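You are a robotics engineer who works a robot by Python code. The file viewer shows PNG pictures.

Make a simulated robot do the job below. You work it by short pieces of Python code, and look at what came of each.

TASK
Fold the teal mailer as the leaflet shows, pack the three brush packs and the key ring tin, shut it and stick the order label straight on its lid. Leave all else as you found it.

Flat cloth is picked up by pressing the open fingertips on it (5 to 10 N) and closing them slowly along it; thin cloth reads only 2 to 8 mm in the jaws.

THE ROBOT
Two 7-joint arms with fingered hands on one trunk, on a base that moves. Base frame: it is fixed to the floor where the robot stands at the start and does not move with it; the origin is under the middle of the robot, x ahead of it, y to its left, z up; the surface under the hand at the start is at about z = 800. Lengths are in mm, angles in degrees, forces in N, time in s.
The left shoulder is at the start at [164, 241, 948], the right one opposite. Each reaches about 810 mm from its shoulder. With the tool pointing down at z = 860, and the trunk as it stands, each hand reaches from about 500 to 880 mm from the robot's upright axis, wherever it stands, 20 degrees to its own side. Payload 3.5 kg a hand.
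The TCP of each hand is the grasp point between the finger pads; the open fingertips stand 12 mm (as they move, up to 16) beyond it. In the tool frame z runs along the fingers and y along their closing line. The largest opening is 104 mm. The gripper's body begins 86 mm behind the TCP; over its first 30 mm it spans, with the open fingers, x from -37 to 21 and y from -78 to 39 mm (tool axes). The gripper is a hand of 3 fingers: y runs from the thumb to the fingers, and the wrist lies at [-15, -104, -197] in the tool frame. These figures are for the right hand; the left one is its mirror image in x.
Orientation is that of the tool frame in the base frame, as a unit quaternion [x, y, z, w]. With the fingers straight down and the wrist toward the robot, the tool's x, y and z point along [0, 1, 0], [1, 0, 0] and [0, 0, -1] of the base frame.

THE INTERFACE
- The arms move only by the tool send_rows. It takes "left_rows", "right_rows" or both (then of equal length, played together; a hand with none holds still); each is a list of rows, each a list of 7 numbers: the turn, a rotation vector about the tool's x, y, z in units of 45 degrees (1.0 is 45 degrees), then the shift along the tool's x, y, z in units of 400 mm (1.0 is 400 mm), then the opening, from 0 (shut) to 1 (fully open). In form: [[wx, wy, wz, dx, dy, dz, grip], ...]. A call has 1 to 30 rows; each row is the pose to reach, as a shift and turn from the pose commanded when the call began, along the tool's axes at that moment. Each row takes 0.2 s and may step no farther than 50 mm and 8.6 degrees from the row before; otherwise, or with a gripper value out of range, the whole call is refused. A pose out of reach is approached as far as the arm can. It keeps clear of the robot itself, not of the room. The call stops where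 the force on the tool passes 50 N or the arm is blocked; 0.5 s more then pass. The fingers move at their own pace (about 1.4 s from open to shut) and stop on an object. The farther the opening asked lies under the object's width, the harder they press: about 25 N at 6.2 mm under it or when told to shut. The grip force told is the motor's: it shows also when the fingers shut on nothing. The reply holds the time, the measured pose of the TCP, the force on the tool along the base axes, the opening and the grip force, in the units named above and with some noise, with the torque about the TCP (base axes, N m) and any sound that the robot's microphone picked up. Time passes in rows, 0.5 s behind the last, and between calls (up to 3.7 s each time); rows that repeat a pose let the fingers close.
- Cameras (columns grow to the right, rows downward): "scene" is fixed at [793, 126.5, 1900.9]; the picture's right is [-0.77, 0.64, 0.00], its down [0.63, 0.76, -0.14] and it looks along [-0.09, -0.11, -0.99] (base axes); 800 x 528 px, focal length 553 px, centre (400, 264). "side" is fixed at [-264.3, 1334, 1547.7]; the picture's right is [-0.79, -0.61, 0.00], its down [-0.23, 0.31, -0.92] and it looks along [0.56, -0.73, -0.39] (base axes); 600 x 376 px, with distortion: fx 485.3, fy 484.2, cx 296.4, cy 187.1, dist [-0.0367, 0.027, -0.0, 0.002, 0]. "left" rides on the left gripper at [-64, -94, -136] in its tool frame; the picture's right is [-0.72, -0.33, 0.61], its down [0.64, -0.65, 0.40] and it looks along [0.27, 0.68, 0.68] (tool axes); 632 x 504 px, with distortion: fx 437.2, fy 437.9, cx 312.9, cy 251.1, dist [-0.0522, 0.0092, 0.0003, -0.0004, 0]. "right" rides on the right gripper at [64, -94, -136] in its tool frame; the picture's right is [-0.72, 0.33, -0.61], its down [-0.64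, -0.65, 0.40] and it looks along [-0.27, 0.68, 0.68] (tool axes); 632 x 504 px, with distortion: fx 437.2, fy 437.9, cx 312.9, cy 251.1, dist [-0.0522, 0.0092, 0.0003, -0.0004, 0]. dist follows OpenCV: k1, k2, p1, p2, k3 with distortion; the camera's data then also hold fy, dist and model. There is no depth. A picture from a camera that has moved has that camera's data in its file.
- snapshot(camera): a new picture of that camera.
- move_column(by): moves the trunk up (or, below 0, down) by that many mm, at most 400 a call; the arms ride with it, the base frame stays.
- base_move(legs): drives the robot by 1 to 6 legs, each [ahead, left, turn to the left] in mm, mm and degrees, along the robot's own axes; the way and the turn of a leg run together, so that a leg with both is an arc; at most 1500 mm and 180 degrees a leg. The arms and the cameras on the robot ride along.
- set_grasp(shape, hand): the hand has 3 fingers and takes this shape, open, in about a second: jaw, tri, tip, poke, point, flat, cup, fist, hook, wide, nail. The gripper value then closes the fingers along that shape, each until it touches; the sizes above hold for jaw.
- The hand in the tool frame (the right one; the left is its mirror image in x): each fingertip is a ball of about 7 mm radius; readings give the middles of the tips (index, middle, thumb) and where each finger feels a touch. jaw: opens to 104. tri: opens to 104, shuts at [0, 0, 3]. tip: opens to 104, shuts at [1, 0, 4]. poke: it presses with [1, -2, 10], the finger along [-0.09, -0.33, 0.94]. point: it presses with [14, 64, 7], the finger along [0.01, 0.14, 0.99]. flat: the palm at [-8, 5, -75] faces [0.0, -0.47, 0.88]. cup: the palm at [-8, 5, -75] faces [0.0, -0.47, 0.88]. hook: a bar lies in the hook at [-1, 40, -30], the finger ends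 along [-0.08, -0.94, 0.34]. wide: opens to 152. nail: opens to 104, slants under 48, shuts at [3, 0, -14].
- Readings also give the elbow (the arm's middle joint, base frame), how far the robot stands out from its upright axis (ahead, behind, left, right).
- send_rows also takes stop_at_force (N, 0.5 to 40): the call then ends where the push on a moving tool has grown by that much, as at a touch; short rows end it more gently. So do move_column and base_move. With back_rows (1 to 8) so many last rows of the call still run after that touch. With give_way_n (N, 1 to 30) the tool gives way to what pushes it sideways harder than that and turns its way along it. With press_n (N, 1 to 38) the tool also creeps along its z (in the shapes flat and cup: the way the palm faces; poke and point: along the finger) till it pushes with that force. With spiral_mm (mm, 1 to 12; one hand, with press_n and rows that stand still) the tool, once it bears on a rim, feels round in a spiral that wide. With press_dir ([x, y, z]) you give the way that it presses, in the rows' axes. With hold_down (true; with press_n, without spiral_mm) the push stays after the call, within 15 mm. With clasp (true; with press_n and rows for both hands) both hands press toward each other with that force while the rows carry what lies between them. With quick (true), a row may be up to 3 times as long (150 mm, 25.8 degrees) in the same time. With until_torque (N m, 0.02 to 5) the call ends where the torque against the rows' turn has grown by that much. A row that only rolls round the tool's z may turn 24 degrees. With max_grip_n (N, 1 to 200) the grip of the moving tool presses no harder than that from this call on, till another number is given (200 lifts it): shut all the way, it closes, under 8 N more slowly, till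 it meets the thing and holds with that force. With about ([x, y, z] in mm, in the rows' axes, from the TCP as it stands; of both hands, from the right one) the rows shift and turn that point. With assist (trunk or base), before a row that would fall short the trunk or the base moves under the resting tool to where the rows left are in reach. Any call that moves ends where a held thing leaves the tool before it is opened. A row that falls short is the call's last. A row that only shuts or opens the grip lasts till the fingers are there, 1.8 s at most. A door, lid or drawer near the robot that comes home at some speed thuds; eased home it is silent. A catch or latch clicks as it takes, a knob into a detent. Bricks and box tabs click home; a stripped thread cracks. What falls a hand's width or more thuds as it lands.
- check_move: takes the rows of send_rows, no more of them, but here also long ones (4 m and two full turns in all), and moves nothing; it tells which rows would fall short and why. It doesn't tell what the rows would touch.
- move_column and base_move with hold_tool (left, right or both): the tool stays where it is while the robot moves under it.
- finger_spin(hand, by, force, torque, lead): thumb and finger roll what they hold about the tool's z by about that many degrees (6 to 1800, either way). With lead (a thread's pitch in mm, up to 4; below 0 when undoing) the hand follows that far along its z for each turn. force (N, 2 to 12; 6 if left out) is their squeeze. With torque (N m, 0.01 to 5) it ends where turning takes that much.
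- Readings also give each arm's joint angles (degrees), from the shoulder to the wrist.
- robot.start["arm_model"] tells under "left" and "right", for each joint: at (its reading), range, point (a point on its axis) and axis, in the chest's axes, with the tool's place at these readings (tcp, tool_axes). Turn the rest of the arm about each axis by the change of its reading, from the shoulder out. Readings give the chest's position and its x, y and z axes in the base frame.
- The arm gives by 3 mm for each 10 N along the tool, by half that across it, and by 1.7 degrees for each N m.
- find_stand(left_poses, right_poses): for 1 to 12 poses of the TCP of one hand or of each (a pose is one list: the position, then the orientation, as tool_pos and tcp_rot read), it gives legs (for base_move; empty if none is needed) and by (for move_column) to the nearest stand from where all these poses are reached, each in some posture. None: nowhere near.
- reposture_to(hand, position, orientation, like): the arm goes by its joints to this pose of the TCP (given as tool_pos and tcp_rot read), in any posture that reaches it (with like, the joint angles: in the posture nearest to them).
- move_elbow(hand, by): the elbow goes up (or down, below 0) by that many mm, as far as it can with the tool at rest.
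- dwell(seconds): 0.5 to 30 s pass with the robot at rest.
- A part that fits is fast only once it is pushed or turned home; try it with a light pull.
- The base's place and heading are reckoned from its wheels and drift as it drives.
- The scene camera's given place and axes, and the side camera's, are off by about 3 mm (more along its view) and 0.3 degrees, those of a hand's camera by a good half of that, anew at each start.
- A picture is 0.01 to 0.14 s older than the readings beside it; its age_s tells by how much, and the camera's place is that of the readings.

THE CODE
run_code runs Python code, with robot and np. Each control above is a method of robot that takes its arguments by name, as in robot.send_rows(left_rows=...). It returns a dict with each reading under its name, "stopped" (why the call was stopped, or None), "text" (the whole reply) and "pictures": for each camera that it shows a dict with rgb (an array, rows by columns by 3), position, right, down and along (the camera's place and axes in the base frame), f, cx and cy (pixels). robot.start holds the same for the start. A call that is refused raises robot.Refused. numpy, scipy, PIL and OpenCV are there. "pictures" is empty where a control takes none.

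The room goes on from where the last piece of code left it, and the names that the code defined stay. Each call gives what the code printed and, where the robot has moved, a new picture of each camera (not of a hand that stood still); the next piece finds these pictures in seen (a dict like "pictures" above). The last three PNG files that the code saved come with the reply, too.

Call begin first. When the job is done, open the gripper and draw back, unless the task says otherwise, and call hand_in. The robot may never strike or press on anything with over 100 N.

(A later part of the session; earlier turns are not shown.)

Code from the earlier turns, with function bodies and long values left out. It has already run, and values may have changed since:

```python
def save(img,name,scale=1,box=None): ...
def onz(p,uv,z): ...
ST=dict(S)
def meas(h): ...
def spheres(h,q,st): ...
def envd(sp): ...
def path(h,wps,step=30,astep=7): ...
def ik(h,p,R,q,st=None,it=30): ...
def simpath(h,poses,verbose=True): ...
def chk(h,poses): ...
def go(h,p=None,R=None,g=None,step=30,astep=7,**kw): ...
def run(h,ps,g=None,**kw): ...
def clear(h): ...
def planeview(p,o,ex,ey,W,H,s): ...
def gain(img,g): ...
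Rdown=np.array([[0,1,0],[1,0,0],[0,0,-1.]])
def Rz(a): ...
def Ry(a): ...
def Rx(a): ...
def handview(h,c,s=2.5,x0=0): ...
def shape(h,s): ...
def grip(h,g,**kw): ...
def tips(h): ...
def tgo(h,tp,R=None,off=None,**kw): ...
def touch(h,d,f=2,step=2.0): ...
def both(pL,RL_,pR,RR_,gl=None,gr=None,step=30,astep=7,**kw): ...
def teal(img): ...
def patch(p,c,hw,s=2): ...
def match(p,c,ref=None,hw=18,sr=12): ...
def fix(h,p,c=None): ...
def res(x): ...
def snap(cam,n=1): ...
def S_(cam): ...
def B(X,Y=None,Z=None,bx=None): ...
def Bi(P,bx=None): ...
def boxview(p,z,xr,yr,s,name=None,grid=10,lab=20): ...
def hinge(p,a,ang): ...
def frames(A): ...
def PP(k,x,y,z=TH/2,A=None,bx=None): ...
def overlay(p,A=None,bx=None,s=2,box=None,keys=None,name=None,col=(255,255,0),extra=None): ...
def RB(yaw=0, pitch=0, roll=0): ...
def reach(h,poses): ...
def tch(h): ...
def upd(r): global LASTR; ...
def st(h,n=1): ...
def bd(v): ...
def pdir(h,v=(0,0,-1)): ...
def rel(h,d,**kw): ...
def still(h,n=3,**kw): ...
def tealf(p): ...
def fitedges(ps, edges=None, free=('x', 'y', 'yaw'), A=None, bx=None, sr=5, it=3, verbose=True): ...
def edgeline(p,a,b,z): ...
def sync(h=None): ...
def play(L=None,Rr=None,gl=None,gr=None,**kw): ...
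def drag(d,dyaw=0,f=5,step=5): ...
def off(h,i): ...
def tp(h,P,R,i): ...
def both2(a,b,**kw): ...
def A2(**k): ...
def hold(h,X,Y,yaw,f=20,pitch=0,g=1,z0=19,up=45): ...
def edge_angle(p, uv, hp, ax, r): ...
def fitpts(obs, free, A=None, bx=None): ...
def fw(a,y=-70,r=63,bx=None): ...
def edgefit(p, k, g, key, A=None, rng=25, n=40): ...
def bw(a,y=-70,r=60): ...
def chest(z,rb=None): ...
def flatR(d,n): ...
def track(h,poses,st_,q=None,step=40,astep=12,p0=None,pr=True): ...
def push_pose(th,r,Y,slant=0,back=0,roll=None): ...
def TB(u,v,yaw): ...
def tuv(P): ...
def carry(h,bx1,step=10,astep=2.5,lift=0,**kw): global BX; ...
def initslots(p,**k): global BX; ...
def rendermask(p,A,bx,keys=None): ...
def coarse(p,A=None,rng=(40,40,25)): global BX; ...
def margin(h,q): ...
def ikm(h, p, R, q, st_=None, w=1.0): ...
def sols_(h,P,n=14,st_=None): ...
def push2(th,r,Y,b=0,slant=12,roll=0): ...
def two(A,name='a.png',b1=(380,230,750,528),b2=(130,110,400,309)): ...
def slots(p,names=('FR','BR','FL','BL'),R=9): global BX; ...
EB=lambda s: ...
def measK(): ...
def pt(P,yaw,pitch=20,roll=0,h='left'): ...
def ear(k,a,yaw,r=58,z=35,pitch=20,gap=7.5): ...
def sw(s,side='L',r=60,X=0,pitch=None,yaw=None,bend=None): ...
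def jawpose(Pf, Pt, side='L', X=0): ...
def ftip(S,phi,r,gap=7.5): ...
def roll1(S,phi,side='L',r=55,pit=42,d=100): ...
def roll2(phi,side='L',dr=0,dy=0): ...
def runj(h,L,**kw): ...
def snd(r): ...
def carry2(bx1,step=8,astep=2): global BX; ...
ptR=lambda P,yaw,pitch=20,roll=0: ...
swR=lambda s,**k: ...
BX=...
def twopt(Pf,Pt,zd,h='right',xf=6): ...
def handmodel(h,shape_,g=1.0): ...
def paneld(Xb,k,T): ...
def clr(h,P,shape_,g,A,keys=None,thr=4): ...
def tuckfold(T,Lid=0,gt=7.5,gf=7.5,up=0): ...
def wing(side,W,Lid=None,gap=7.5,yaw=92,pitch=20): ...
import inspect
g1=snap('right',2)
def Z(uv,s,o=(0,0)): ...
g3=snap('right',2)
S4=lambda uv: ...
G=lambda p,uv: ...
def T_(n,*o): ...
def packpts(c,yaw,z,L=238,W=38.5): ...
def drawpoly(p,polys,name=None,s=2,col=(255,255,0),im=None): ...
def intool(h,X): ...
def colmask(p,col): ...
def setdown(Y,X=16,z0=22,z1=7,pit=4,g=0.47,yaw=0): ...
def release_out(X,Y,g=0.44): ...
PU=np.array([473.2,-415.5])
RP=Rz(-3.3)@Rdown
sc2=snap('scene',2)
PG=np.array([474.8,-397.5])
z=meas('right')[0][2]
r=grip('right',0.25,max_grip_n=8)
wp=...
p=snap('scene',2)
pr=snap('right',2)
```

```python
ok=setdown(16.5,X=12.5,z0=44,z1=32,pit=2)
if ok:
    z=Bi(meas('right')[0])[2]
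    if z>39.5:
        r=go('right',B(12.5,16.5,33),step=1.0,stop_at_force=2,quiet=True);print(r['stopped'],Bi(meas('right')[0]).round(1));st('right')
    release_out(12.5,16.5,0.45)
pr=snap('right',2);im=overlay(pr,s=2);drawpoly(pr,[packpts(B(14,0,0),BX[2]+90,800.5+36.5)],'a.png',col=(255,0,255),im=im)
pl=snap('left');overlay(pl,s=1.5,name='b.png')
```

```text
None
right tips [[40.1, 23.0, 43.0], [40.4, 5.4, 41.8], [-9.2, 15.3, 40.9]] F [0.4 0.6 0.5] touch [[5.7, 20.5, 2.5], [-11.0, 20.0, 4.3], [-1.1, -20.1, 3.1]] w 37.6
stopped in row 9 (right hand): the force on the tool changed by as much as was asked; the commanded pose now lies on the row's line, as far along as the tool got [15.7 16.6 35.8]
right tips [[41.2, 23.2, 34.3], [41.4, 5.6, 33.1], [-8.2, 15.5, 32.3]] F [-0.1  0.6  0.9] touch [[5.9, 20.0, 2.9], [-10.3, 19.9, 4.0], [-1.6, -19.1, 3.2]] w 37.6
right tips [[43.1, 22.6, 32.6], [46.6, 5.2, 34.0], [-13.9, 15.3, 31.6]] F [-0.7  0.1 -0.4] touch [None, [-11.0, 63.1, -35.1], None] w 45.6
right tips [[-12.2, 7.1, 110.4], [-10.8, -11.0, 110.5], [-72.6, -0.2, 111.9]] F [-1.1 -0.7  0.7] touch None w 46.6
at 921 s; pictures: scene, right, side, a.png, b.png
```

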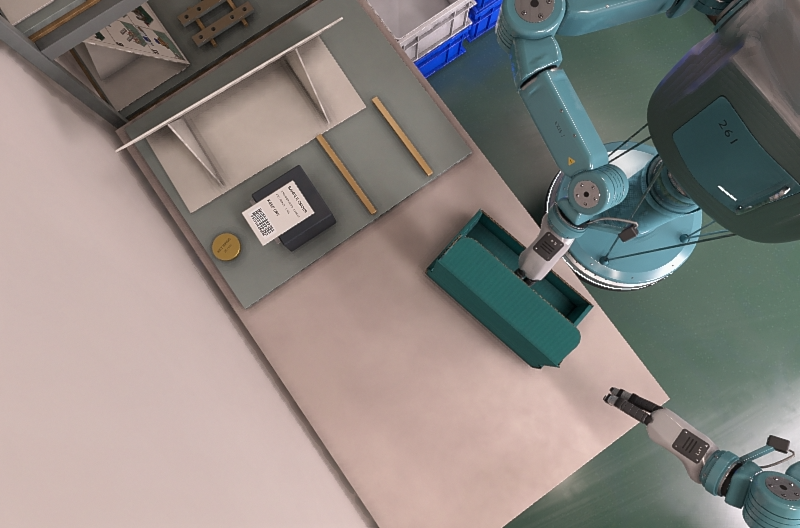

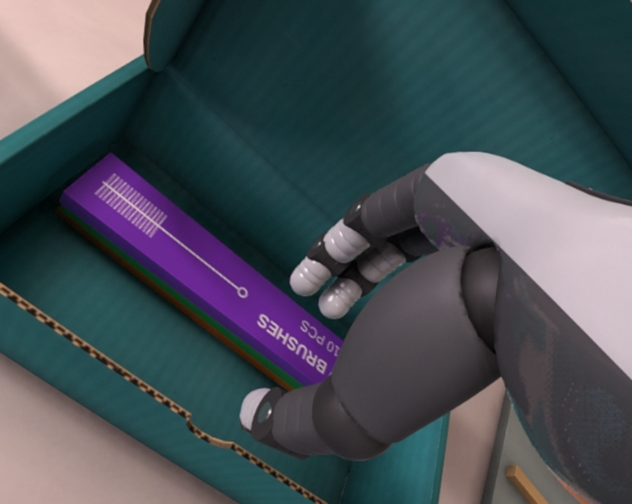

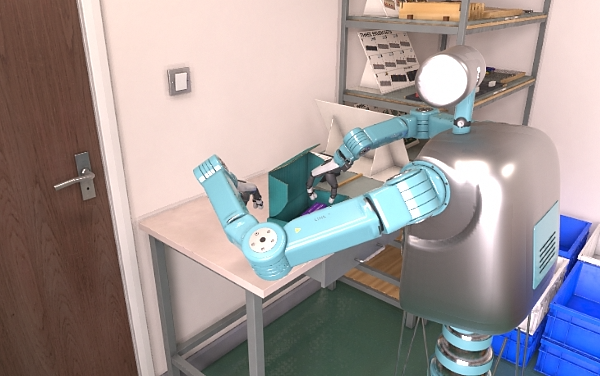

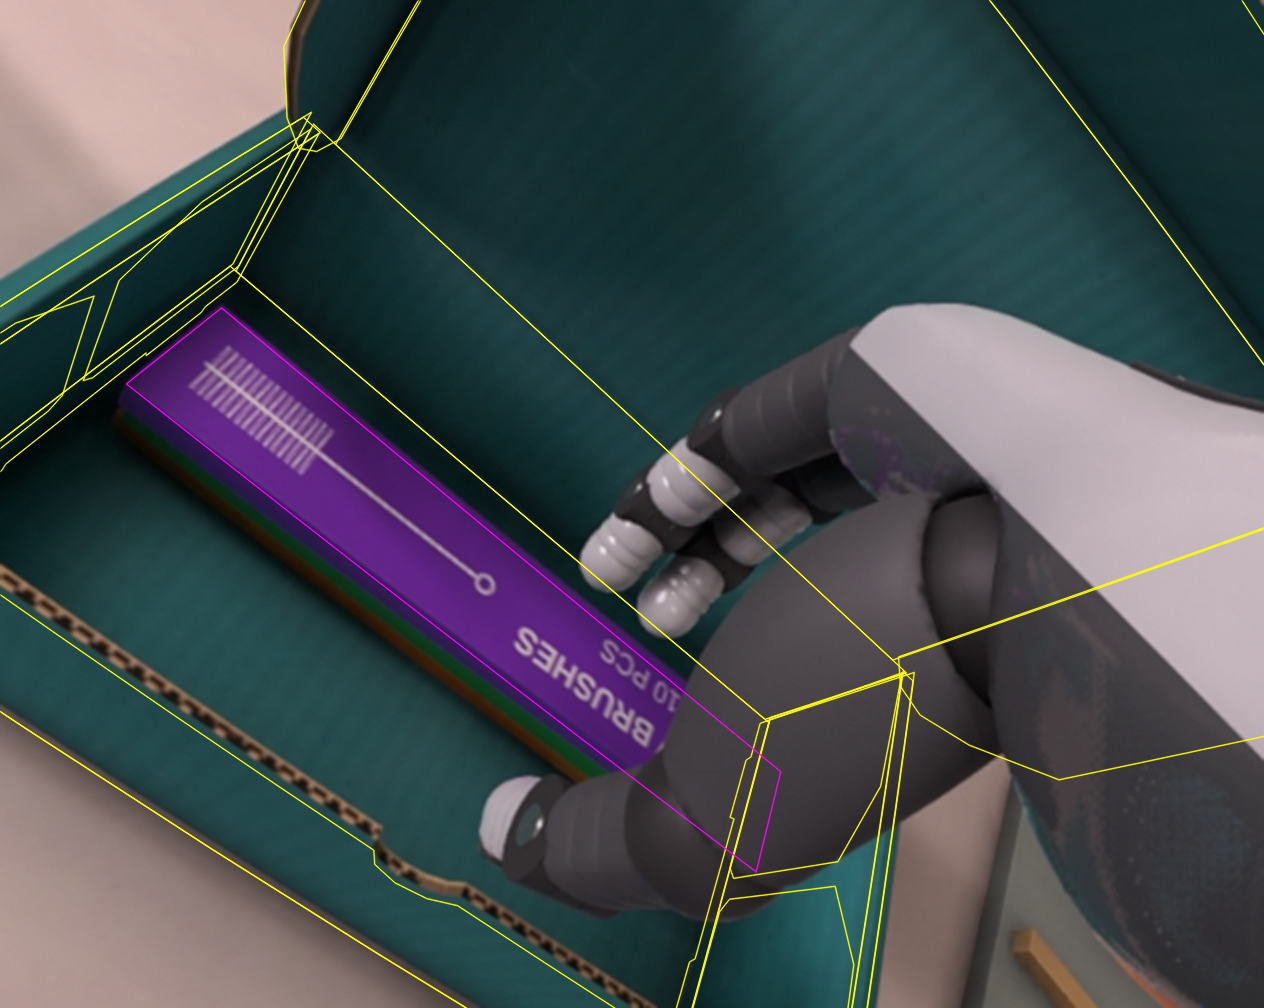

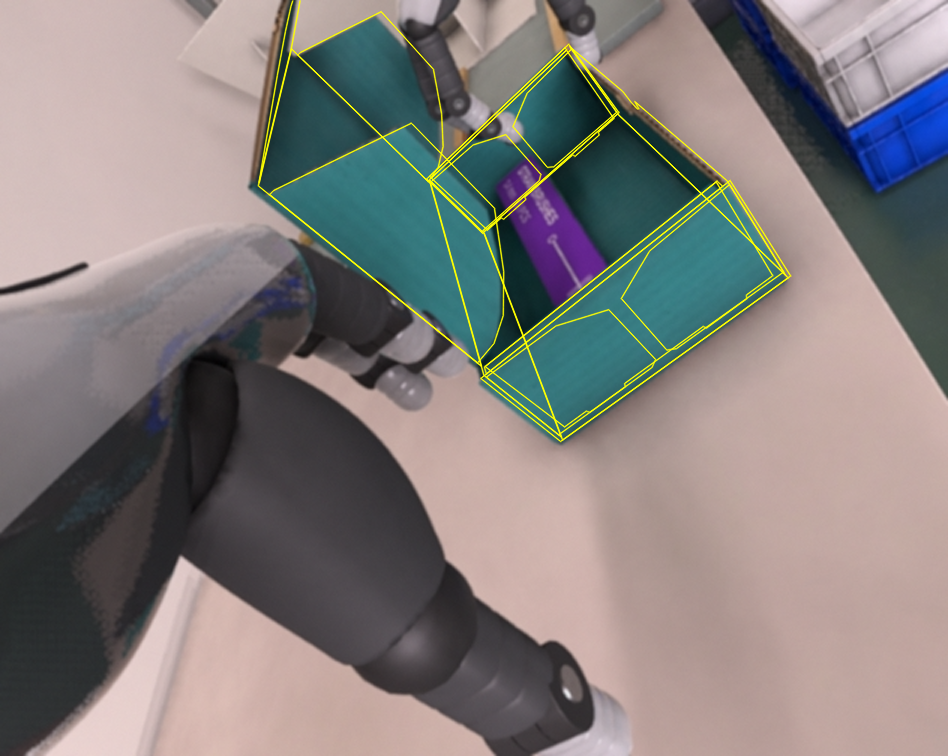

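```python
BX[:2]=B(3,0,0)[:2]
go('right',B(-90,-100,170),RB(-5),quiet=True)
P1=(np.array([620,-130,1060.]),Rz(0)@Ry(-15)@Rdown)
q=track('right',[P1],ST)[0];print(envd(spheres('right',q,ST)[0]).min())
go('right',*P1,quiet=True)
g7=snap('right',3);save(g7['rgb'],'a.png',2)
sc=snap('scene',4);save(sc['rgb'],'b.png',8,(195,150,345,290))
TIN=np.array([940,-245.])
for rb,z in (((150,50,25),1080),((150,80,20),1050),((180,100,10),1050),((120,60,20),1000)):
    S=chest(z,rb);print(rb,z,S['chest position'].round())
    q0=[105,70,-90,110,60,-70,60]
    qs=track('right',[(np.r_[TIN+[-60,40],960],Rz(-50)@Rdown),(np.r_[TIN,826],Rz(-55)@Rdown)],S,q=q0)
    print(envd(spheres('right',qs[-1],S)[0]).round())
```

```text
right err 0 max 0 [106, 62, -84, 94, 66, -56, 35] elb [216, -252, 1168]
152.00774954394225
(150, 50, 25) 1080 [ 236.   90. 1080.]
right err 0 max 0 [114, 69, -87, 89, 55, -103, 87] elb [590, -309, 1099]
right err 0 max 0 [99, 62, -92, 66, 53, -81, 90] elb [613, -278, 1058]
[  0.   5.   7.  -9.   2.  46.  56.  33.  62.  31.  81. 208. 115.  38.   0.   0.  11.  21.  32.  42.  79. 110.  79.  79.  72.  65.  59.]
(150, 80, 20) 1050 [ 251.  117. 1050.]
right err 0 max 0 [119, 64, -86, 86, 56, -104, 82] elb [584, -293, 1080]
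right err 0 max 0 [104, 58, -90, 65, 53, -83, 85] elb [606, -266, 1036]
[  0.   5.   7.  -9.   2.  46.  56.  33.  62.  31.  81. 183. 135.  60.  20.  20.  28.  36.  45.  55.  87. 107.  79.  79.  72.  65.  59.]
(180, 100, 10) 1050 [ 286.  119. 1050.]
right err 0 max 0 [119, 52, -87, 84, 58, -102, 84] elb [584, -297, 1089]
right err 0 max 0 [105, 46, -91, 63, 53, -83, 85] elb [607, -269, 1036]
[  0.   5.   7.  -9.   2.  46.  56.  33.  62.  31.  81. 184. 129.  55.  18.  18.  26.  35.  43.  53.  86. 107.  79.  79.  72.  65.  59.]
(120, 60, 20) 1000 [ 242.  104. 1000.]
right err 0 max 0 [128, 58, -84, 77, 55, -108, 77] elb [588, -281, 1050]
right err 0 max 0 [113, 55, -88, 61, 53, -88, 80] elb [605, -264, 1002]
[  0.   5.   7.  -9.   2.  46.  56.  33.  62.  31.  81. 136. 108.  53.  34.  34.  39.  43.  48.  58.  78. 102.  79.  79.  72.  65.  59.]
at 929 s; pictures: scene, right, side, a.png, b.png
```

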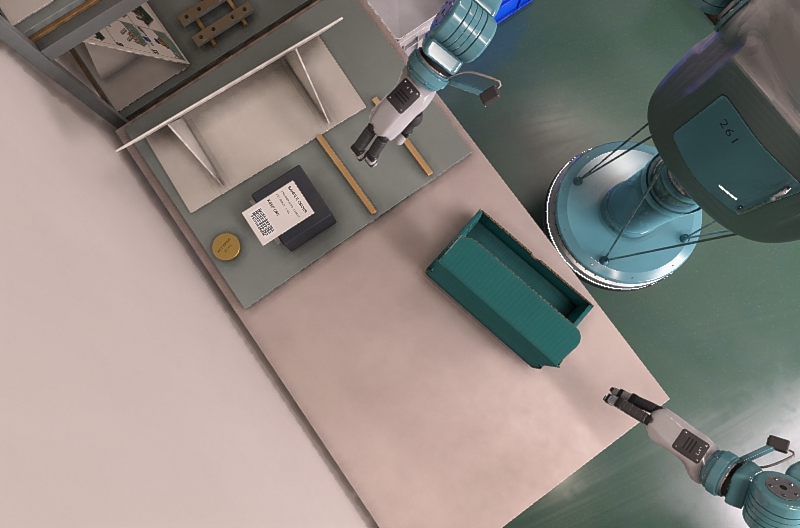

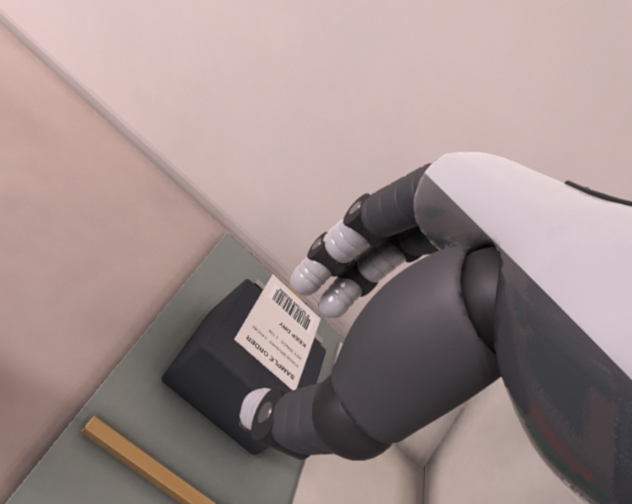

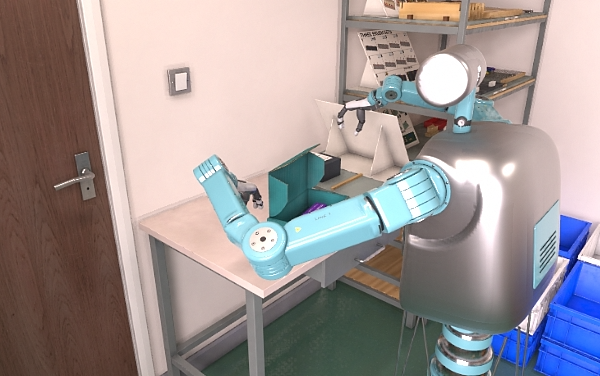

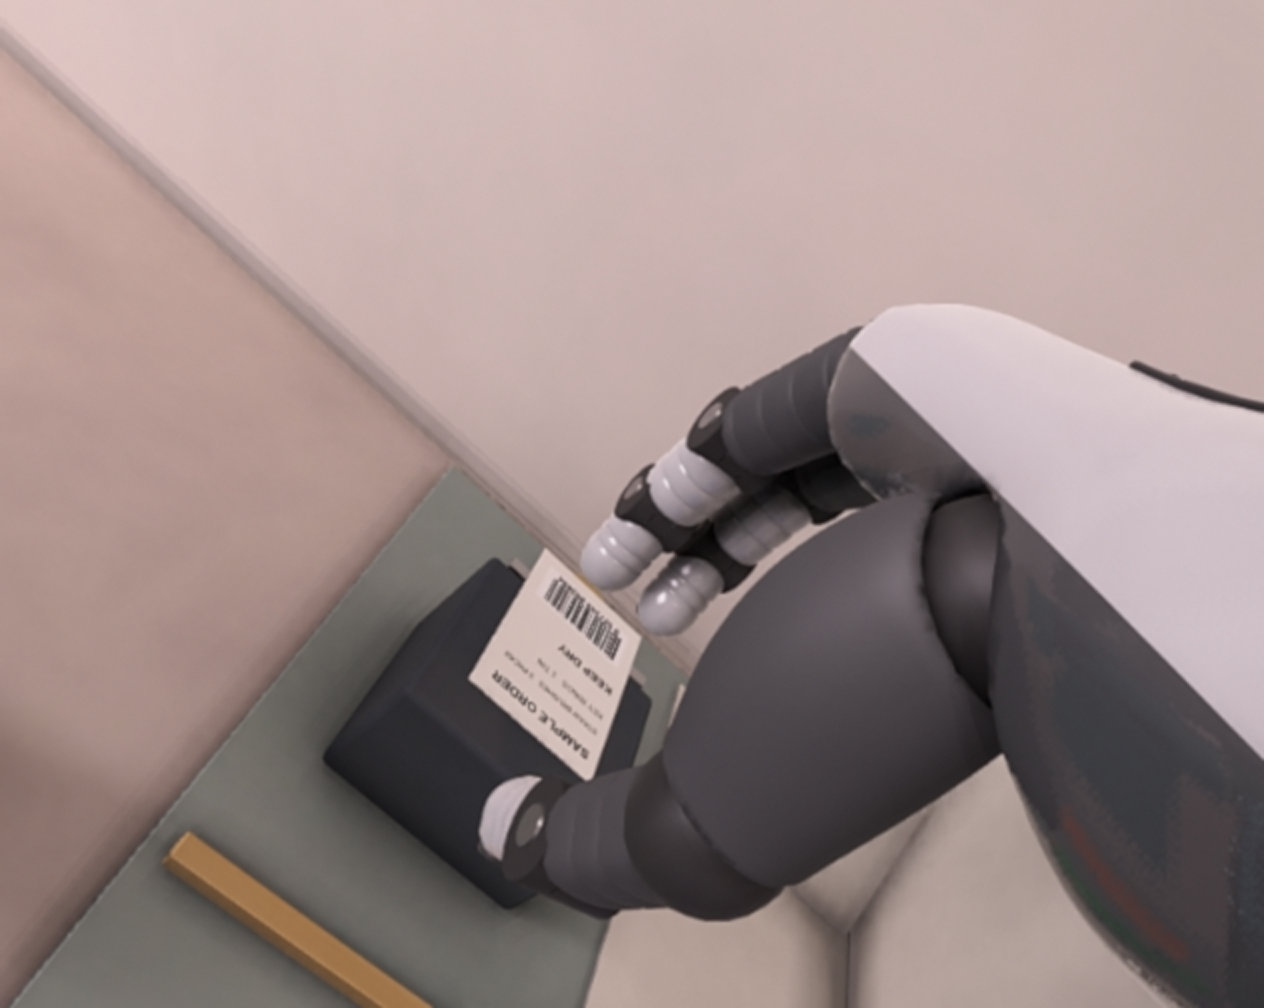

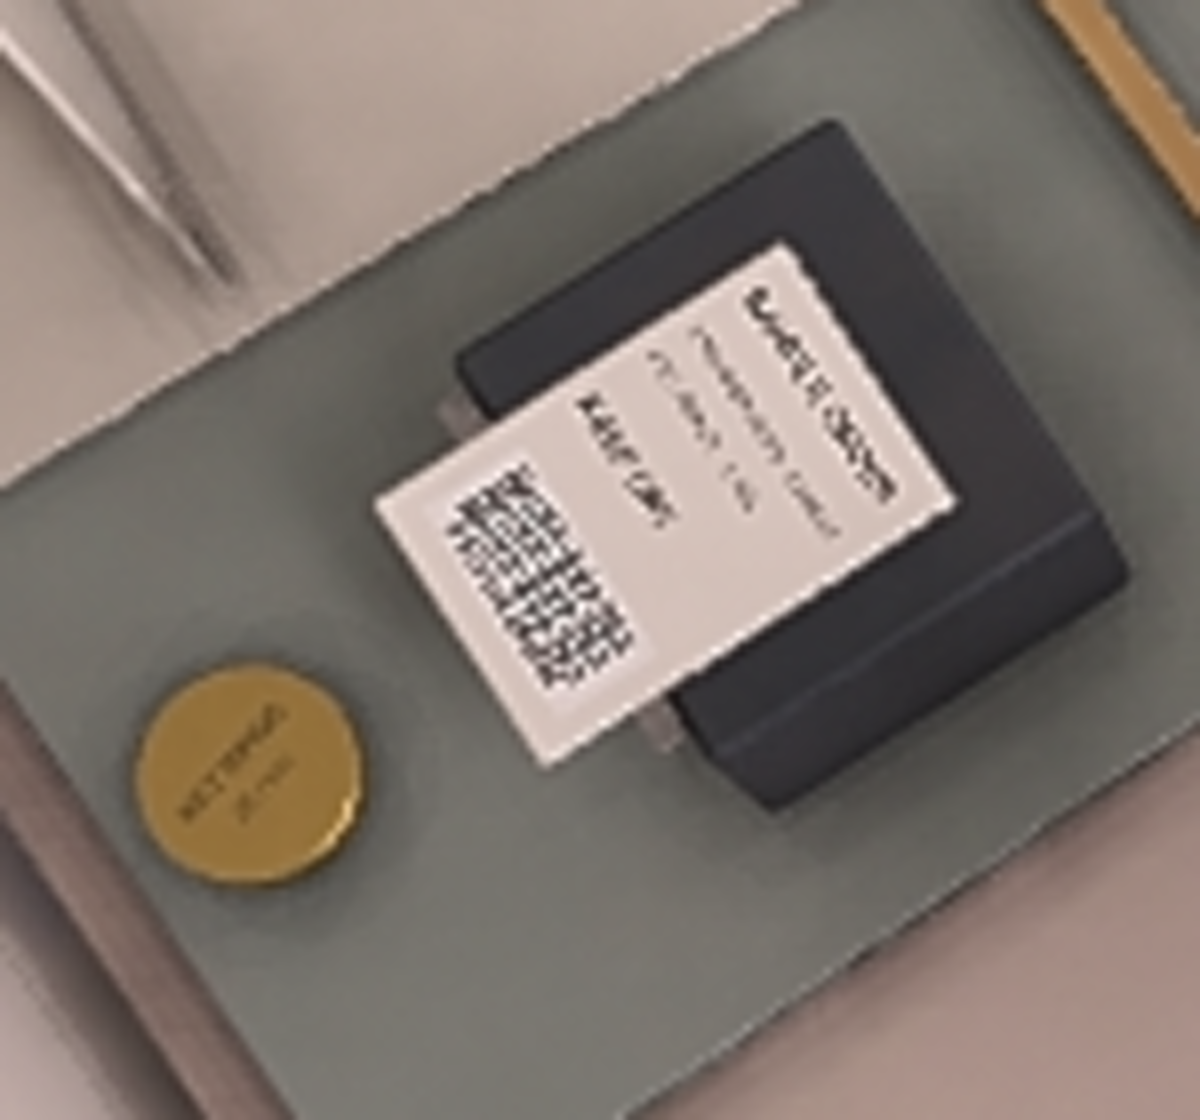

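```python
q0=ST['right_joint angles']
for rb,z in (((170,160,12),1080),((170,200,10),1050),((150,160,20),1080),((200,200,0),1080),((160,180,15),1020),((190,160,15),1120)):
    S=chest(z,rb);print(rb,z,S['chest position'].round())
    qs=track('right',[(np.r_[TIN+[-60,40],960],Rz(-50)@Rdown),(np.r_[TIN,826],Rz(-55)@Rdown)],S,q=q0)
    print([envd(spheres('right',q,S)[0])[11:].min().round() for q in qs])
for uv in ((648,115),(655,160),(690,205),(730,238)):
    print(uv,[onz(sc,uv,z).round()[:2].tolist() for z in (800,950,1100)])
for uv in ((546,215),(560,260),(600,290)): print(onz(sc,uv,80).round())
sd=snap('side',2)
pts=np.array([[x,250,z] for x in (0,100,200,300) for z in (700,800,900,1000,1100)],float)
overlay(sd,keys=[],s=2,extra=list(pts),name='a.png')
```

```text
(170, 160, 12) 1080 [ 262.  180. 1080.]
right err 0 max 0 [111, 59, -84, 79, 54, -95, 76] elb [555, -254, 1098]
right err 0 max 0 [97, 48, -87, 49, 52, -73, 75] elb [591, -205, 1048]
[np.float64(8.0), np.float64(59.0)]
(170, 200, 10) 1050 [ 276.  219. 1050.]
right err 0 max 0 [116, 60, -81, 76, 54, -96, 69] elb [550, -227, 1076]
right err 0 max 0 [102, 49, -84, 48, 52, -74, 69] elb [588, -183, 1028]
[np.float64(35.0), np.float64(59.0)]
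(150, 160, 20) 1080 [ 239.  192. 1080.]
right err 0 max 0 [110, 71, -81, 80, 53, -95, 73] elb [552, -242, 1091]
right err 0 max 0 [96, 59, -85, 50, 53, -72, 74] elb [590, -195, 1049]
[np.float64(19.0), np.float64(59.0)]
(200, 200, 0) 1080 [ 295.  200. 1080.]
right err 0 max 0 [111, 45, -84, 72, 55, -91, 73] elb [545, -234, 1103]
right err 0 max 0 [98, 30, -86, 35, 52, -69, 68] elb [589, -164, 1046]
[np.float64(28.0), np.float64(59.0)]
(160, 180, 15) 1020 [ 277.  211. 1020.]
right err 0 max 0 [121, 66, -78, 80, 54, -102, 68] elb [564, -235, 1049]
right err 0 max 0 [106, 60, -82, 59, 51, -81, 71] elb [591, -208, 1008]
[np.float64(37.0), np.float64(59.0)]
(190, 160, 15) 1120 [ 264.  180. 1120.]
right err 0 max 0 [103, 66, -84, 85, 53, -92, 81] elb [556, -265, 1122]
right err 0 max 0 [90, 53, -88, 53, 52, -70, 80] elb [596, -212, 1074]
[np.float64(6.0), np.float64(56.0)]
(648, 115) [[88.0, 87.0], [184.0, 92.0], [280.0, 98.0]]
(655, 160) [[144.0, 168.0], [233.0, 163.0], [321.0, 157.0]]
(690, 205) [[155.0, 284.0], [242.0, 263.0], [329.0, 241.0]]
(730, 238) [[140.0, 386.0], [229.0, 351.0], [318.0, 316.0]]
[139. 102.  80.]
[205. 247.  80.]
[170. 406.  80.]
at 931 s; pictures: a.png
```

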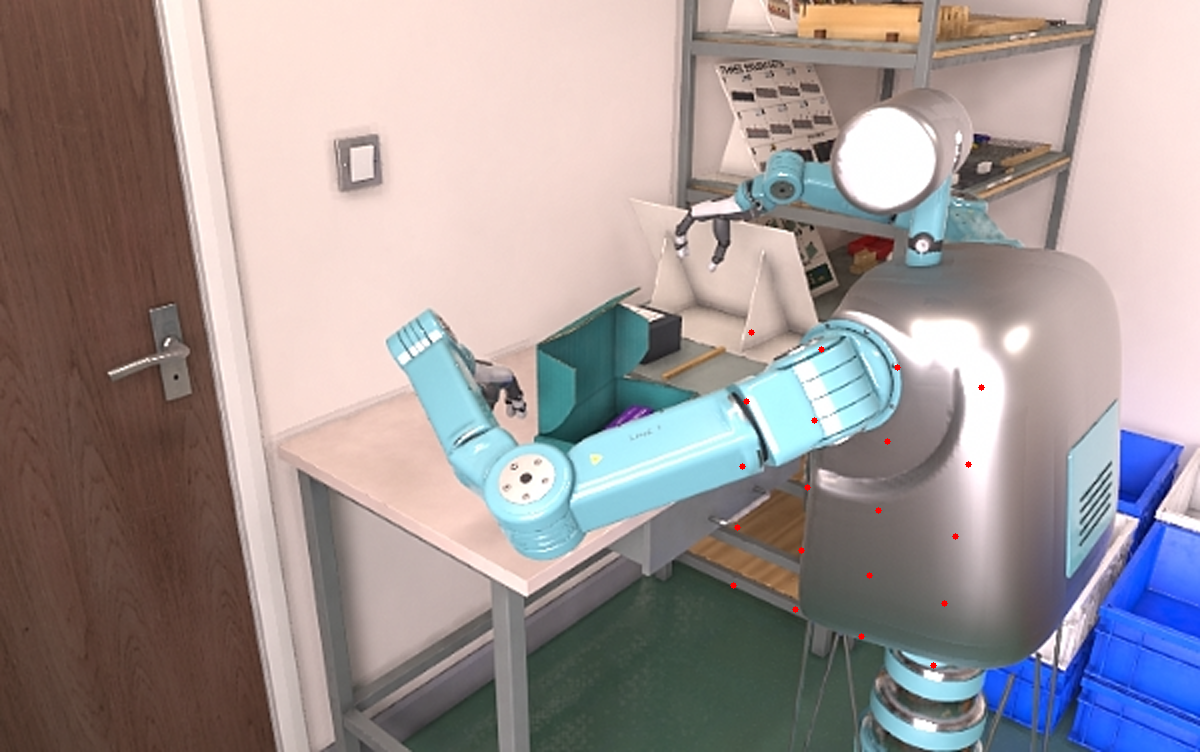

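```python
S=chest(1040,(140,190,12));qs=track('right',[(np.r_[TIN+[-70,70],950],Rz(-45)@Rdown),(np.r_[TIN,826],Rz(-55)@Rdown)],S,q=q0)
print([envd(spheres('right',q,S)[0])[11:].min().round() for q in qs])
PL=(np.array([430,540,1120.]),Rz(-25)@Ry(-25)@Rdown)
wp=[(B(0,360,220),RB(-75,15)),PL]
_=track('left',wp,ST);print(chk('left',wp))
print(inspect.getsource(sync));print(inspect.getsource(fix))
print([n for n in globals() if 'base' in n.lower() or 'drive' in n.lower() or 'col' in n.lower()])
```

```text
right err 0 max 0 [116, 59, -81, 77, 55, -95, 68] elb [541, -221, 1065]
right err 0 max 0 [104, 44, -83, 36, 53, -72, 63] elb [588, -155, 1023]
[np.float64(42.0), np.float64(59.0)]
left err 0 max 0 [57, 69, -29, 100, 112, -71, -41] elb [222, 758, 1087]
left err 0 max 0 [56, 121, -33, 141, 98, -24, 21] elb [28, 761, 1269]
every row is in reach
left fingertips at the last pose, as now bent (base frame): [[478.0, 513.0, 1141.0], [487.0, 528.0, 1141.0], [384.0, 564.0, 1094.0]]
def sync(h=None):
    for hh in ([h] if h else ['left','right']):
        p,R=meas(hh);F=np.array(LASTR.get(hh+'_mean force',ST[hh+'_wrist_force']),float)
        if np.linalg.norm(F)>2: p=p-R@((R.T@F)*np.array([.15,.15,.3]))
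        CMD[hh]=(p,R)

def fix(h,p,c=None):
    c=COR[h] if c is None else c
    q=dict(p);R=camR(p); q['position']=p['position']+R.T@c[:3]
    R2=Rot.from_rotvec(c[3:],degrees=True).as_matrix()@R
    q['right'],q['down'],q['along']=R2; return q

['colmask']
at 933 s; pictures: scene, side
```

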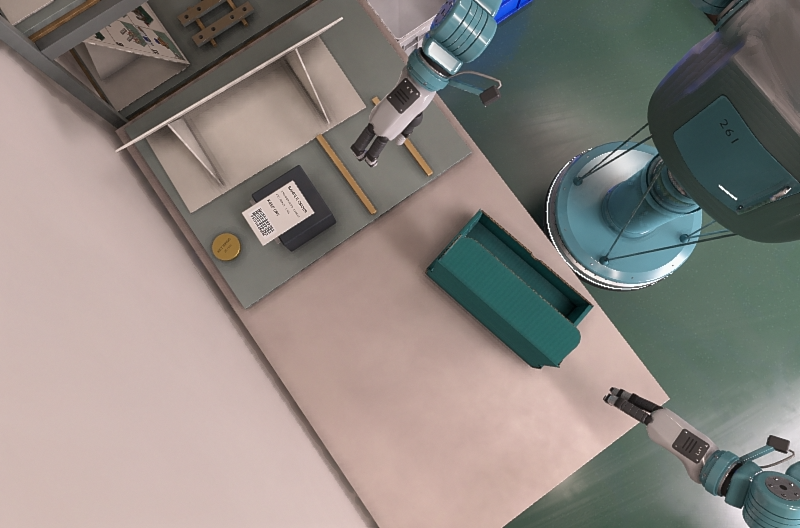

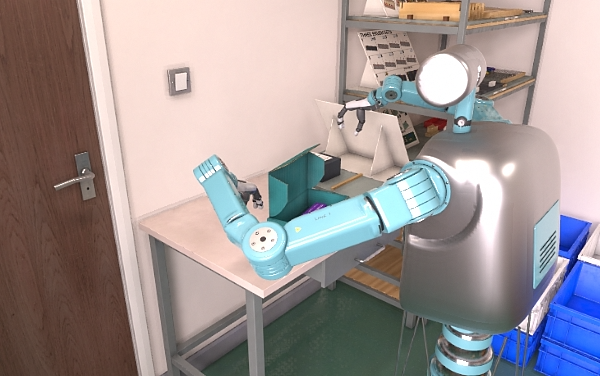

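```python
PL=(np.array([510,550,1090.]),Rz(-45)@Ry(-15)@Rdown)
run('left',path('left',[(B(10,350,220),RB(-75,12)),PL]),quiet=True);print(ST['left_joint angles'],ST['left_elbow'])
```

```text
[60.9, 77.9, -25.3, 110.4, 102.9, -66.6, -12.5] [193.0, 777.6, 1122.2]
at 938 s; pictures: scene, left, side
```

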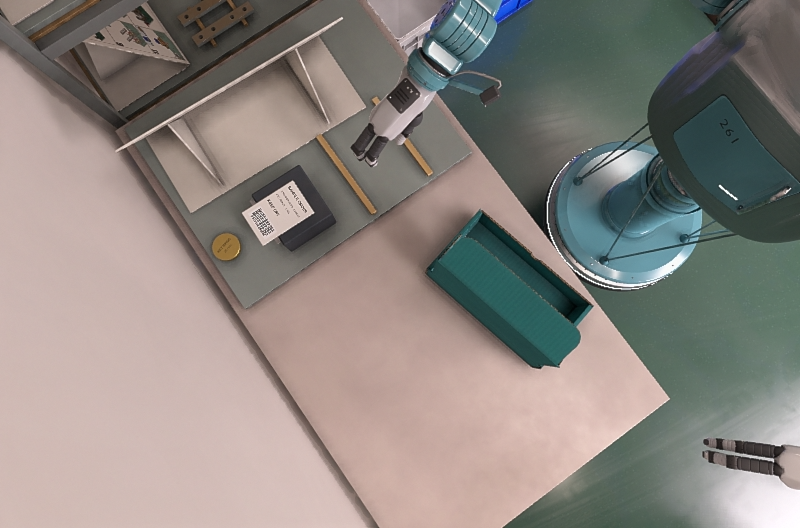

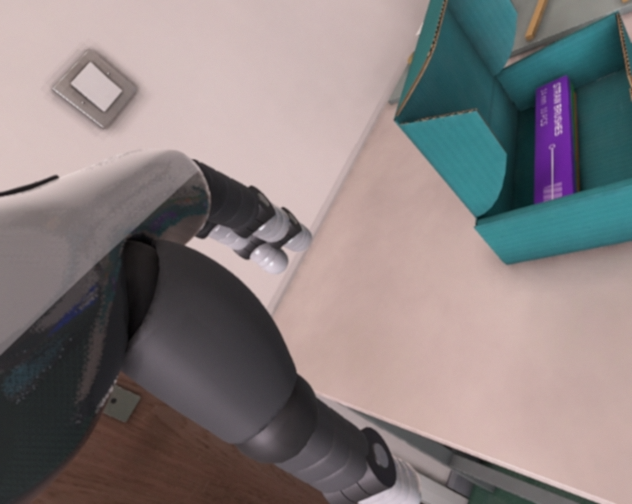

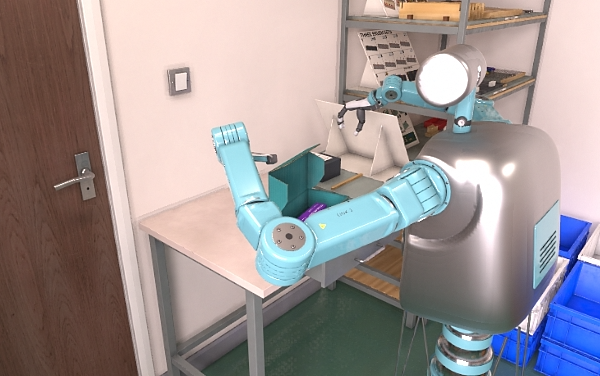

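```python
S8=lambda uv:(sc,Z(uv,8,(195,150)))
LM={}
LM['lNL']=T_('NL',S8((960,500)),G(g7,(470,679)),G(g1,(684,287)))
LM['lNR']=T_('NR',S8((783,240)),G(g7,(587,779)),G(g3,(488,85)))
LM['lFL']=T_('FL',S8((547,770)),G(g7,(546,549)),G(g1,(724,193)))
LM['lFR']=T_('FR',S8((375,500)),G(g7,(641,637)),G(g1,(808,272)))
print(onz(sc,Z((249,770),8,(195,150)),825),onz(sc,Z((135,775),8,(195,150)),825),onz(sc,Z((362,765),8,(195,150)),825))
def drive_to(x,y,hd,turn_first=False):
    rb=ST['robot x, y, heading'];h0=hd if turn_first else rb[2];d=Rz(-h0)@np.array([x-rb[0],y-rb[1],0])
    legs=[[float(d[0]),float(d[1]),0]];t=[0,0,float(hd-rb[2])]
    if abs(t[2])>0.3: legs=[t]+legs if turn_first else legs+[t]
    r=upd(robot.base_move(legs=legs));sync();print(r['stopped'],ST['robot x, y, heading'],ST['chest position']);snd(r);return r
r=drive_to(135,190,12)
print(meas('right')[0],ST['right_elbow'],meas('left')[0],ST['left_elbow'])
```

```text
NL [ 762.7 -169.1  889.7] [[0.1, -0.0], [-0.3, -1.3], [0.3, 1.0]]
NR [ 756.4 -244.1  889.2] [[0.5, 0.8], [1.2, 0.4], [0.6, 0.4]]
FL [ 877.8 -181.6  885.7] [[-0.3, -0.3], [-1.0, -0.0], [0.4, -0.2]]
FR [ 869.8 -256.7  887.4] [[0.2, 0.5], [-0.3, -0.4], [1.0, 0.8]]
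[ 939.9 -246.3  825. ] [ 962.5 -263.3  825. ] [ 917.4 -229.4  825. ]
None [137.3, 191.5, 11.5] [196.6, 204.8, 1155.0]
[ 834.   -16.  1059.4] [476.8, -242.5, 1166.1] [ 550.7  612.1 1088.8] [179.8, 743.6, 1124.3]
at 943 s; pictures: scene, right, left, side
```

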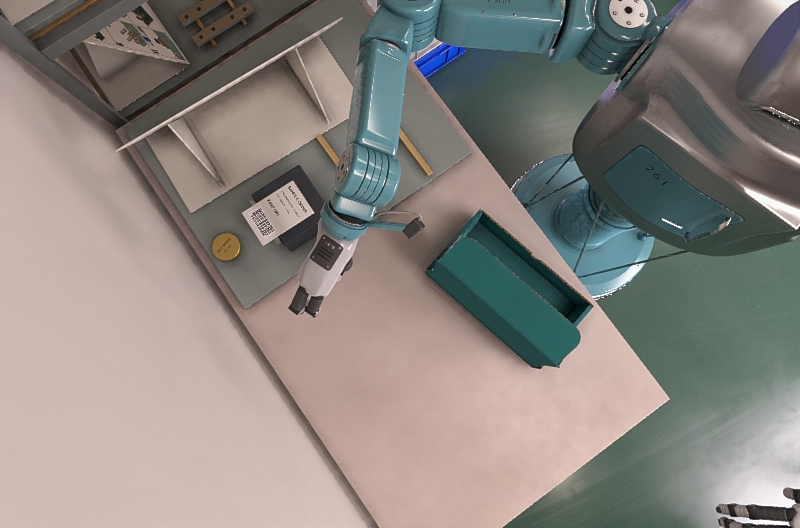

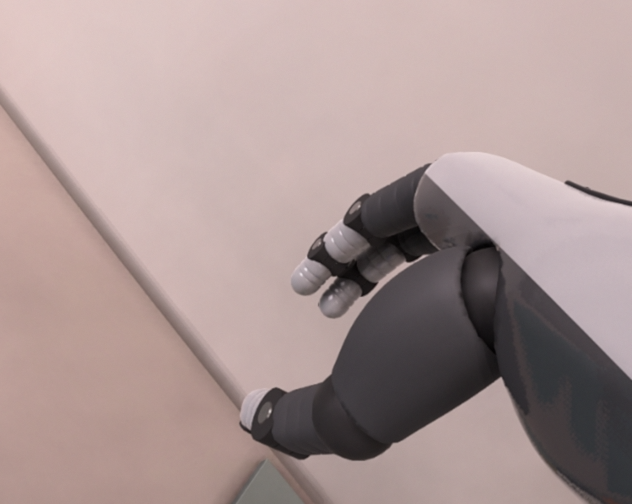

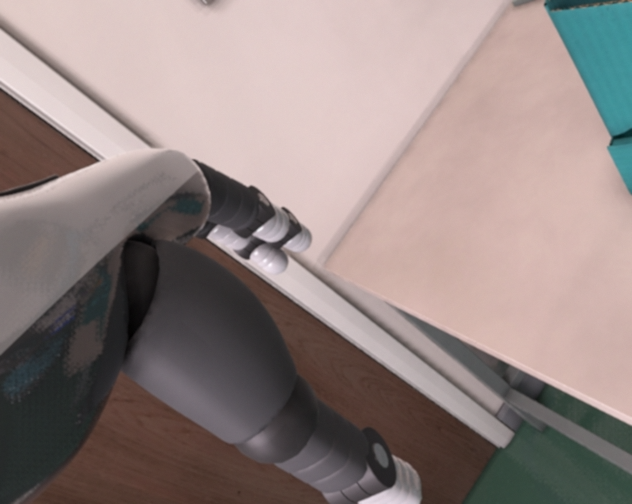

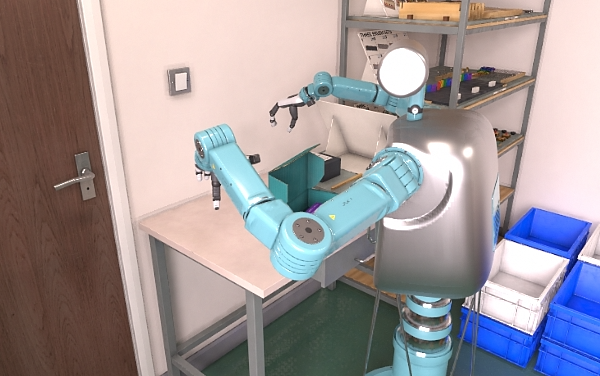

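```python
S=chest(1045);p_,R_=meas('right')
q=track('right',[(p_-[0,0,110],R_)],S)[0];print(envd(spheres('right',q,S)[0]).round())
r=upd(robot.move_column(by=-55));sync();print(r['stopped'],ST['chest position'],ST['right_elbow'],clear('right'),meas('right')[0]);snd(r)
r=upd(robot.move_column(by=-50));sync();print(r['stopped'],ST['chest position'],ST['right_elbow'],clear('right'),meas('right')[0],meas('left')[0]);snd(r)
V1=(np.array([880,-90,960.]),Rz(-65)@Ry(0)@Rdown)
q=track('right',[V1],ST)[0];print(envd(spheres('right',q,ST)[0]).round())
```

```text
right err 0 max 0 [109, 69, -77, 107, 64, -60, 40] elb [495, -259, 1048]
[110. 104. 115. 103. 134. 154. 190. 180. 228. 220. 221. 191. 177. 117.  22.  22.  24.  37.  54.  64. 114. 166. 219. 219. 224. 229. 221.]
None [215.1, 209.0, 1100.0] [499.9, -227.6, 1039.8] (51, 14) [ 832.6  -14.7 1004.9]
None [235.2, 212.6, 1049.4] [515.3, -212.8, 951.7] (22, 14) [833.6 -15.4 954.4] [549.7 612.2 984.4]
right err 0 max 0 [103, 33, -54, 59, 27, -115, 78] elb [591, -110, 1042]
[ 78.  93. 141.  71.  77. 131. 120. 101. 124.  81. 137. 199. 176. 176. 161. 161. 169. 178. 188. 198. 229. 182. 136. 136. 130. 125. 120.]
at 947 s; pictures: scene, right, left, side
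```

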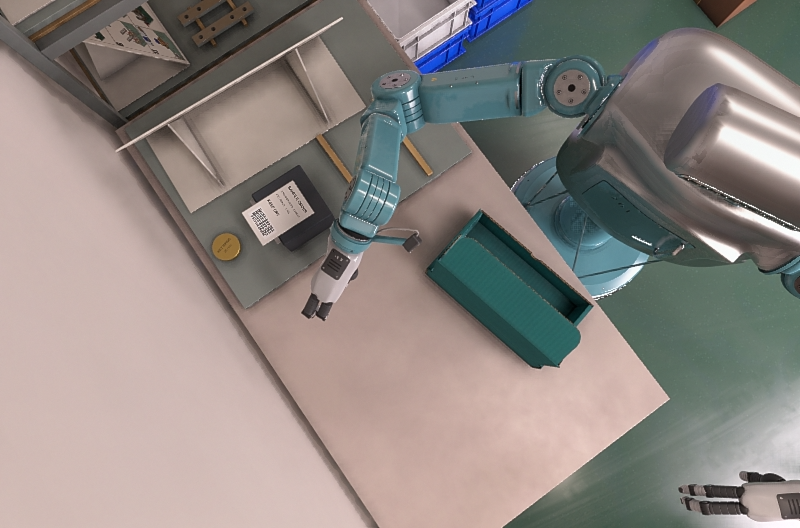

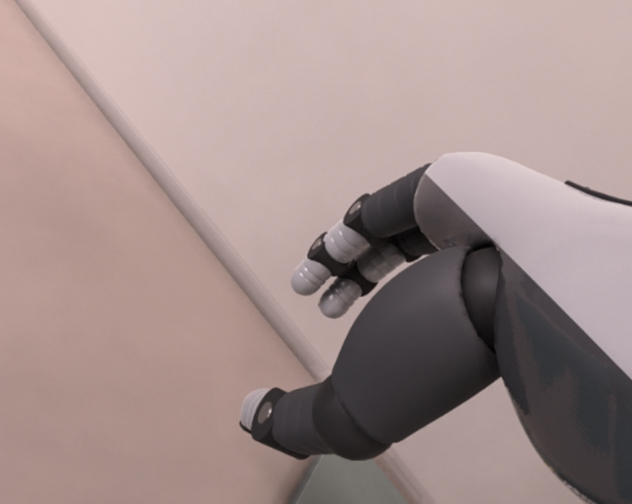

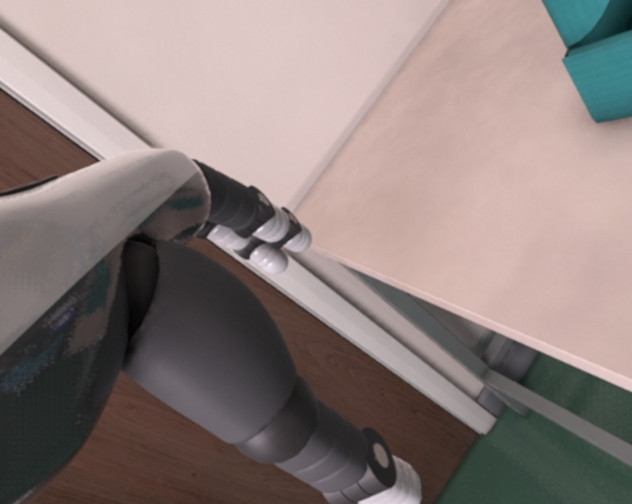

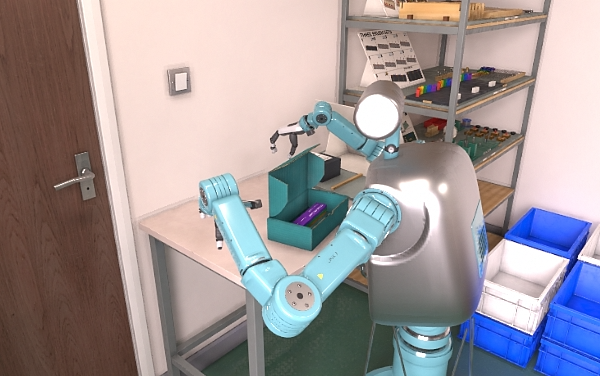

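```python
go('right',np.array([850,-60,950.]),Rz(-25)@Ry(-10)@Rdown,quiet=True);print(ST['right_joint angles'],ST['right_elbow'],clear('right'))
r=upd(robot.move_elbow(hand='right',by=float(1045-ST['right_elbow'][2])));sync('right');print(r['stopped'],ST['right_joint angles'],ST['right_elbow'],clear('right'))
V1=(np.array([870,-110,935.]),Rz(-70)@Ry(-8)@Rdown)
q=track('right',[V1],ST)[0];d=envd(spheres('right',q,ST)[0]);print(d.round())
if d.min()>30:
    go('right',*V1,quiet=True);print(ST['right_joint angles'],ST['right_elbow'],clear('right'))
    g8=snap('right',3);save(g8['rgb'],'a.png',2)
```

```text
[79.7, 44.1, -33.5, 98.1, 25.2, -105.2, 52.4] [553.6, -168.6, 962.2] (67, 14)
None [104.9, 56.4, -71.9, 98.2, 45.6, -93.0, 70.1] [534.3, -214.8, 1045.7] (56, 14)
right err 0 max 0 [108, 40, -77, 68, 39, -112, 94] elb [581, -139, 1055]
[ 92. 107. 108.  87.  94. 137. 130. 115. 137.  87. 149. 199. 181. 168. 128. 128. 142. 155. 169. 179. 223. 193. 147. 147. 142. 137. 132.]
[105.4, 39.8, -73.6, 67.6, 36.2, -113.0, 92.9] [583.2, -139.5, 1051.6] (86, 9)
at 955 s; pictures: scene, right, side, a.png
```

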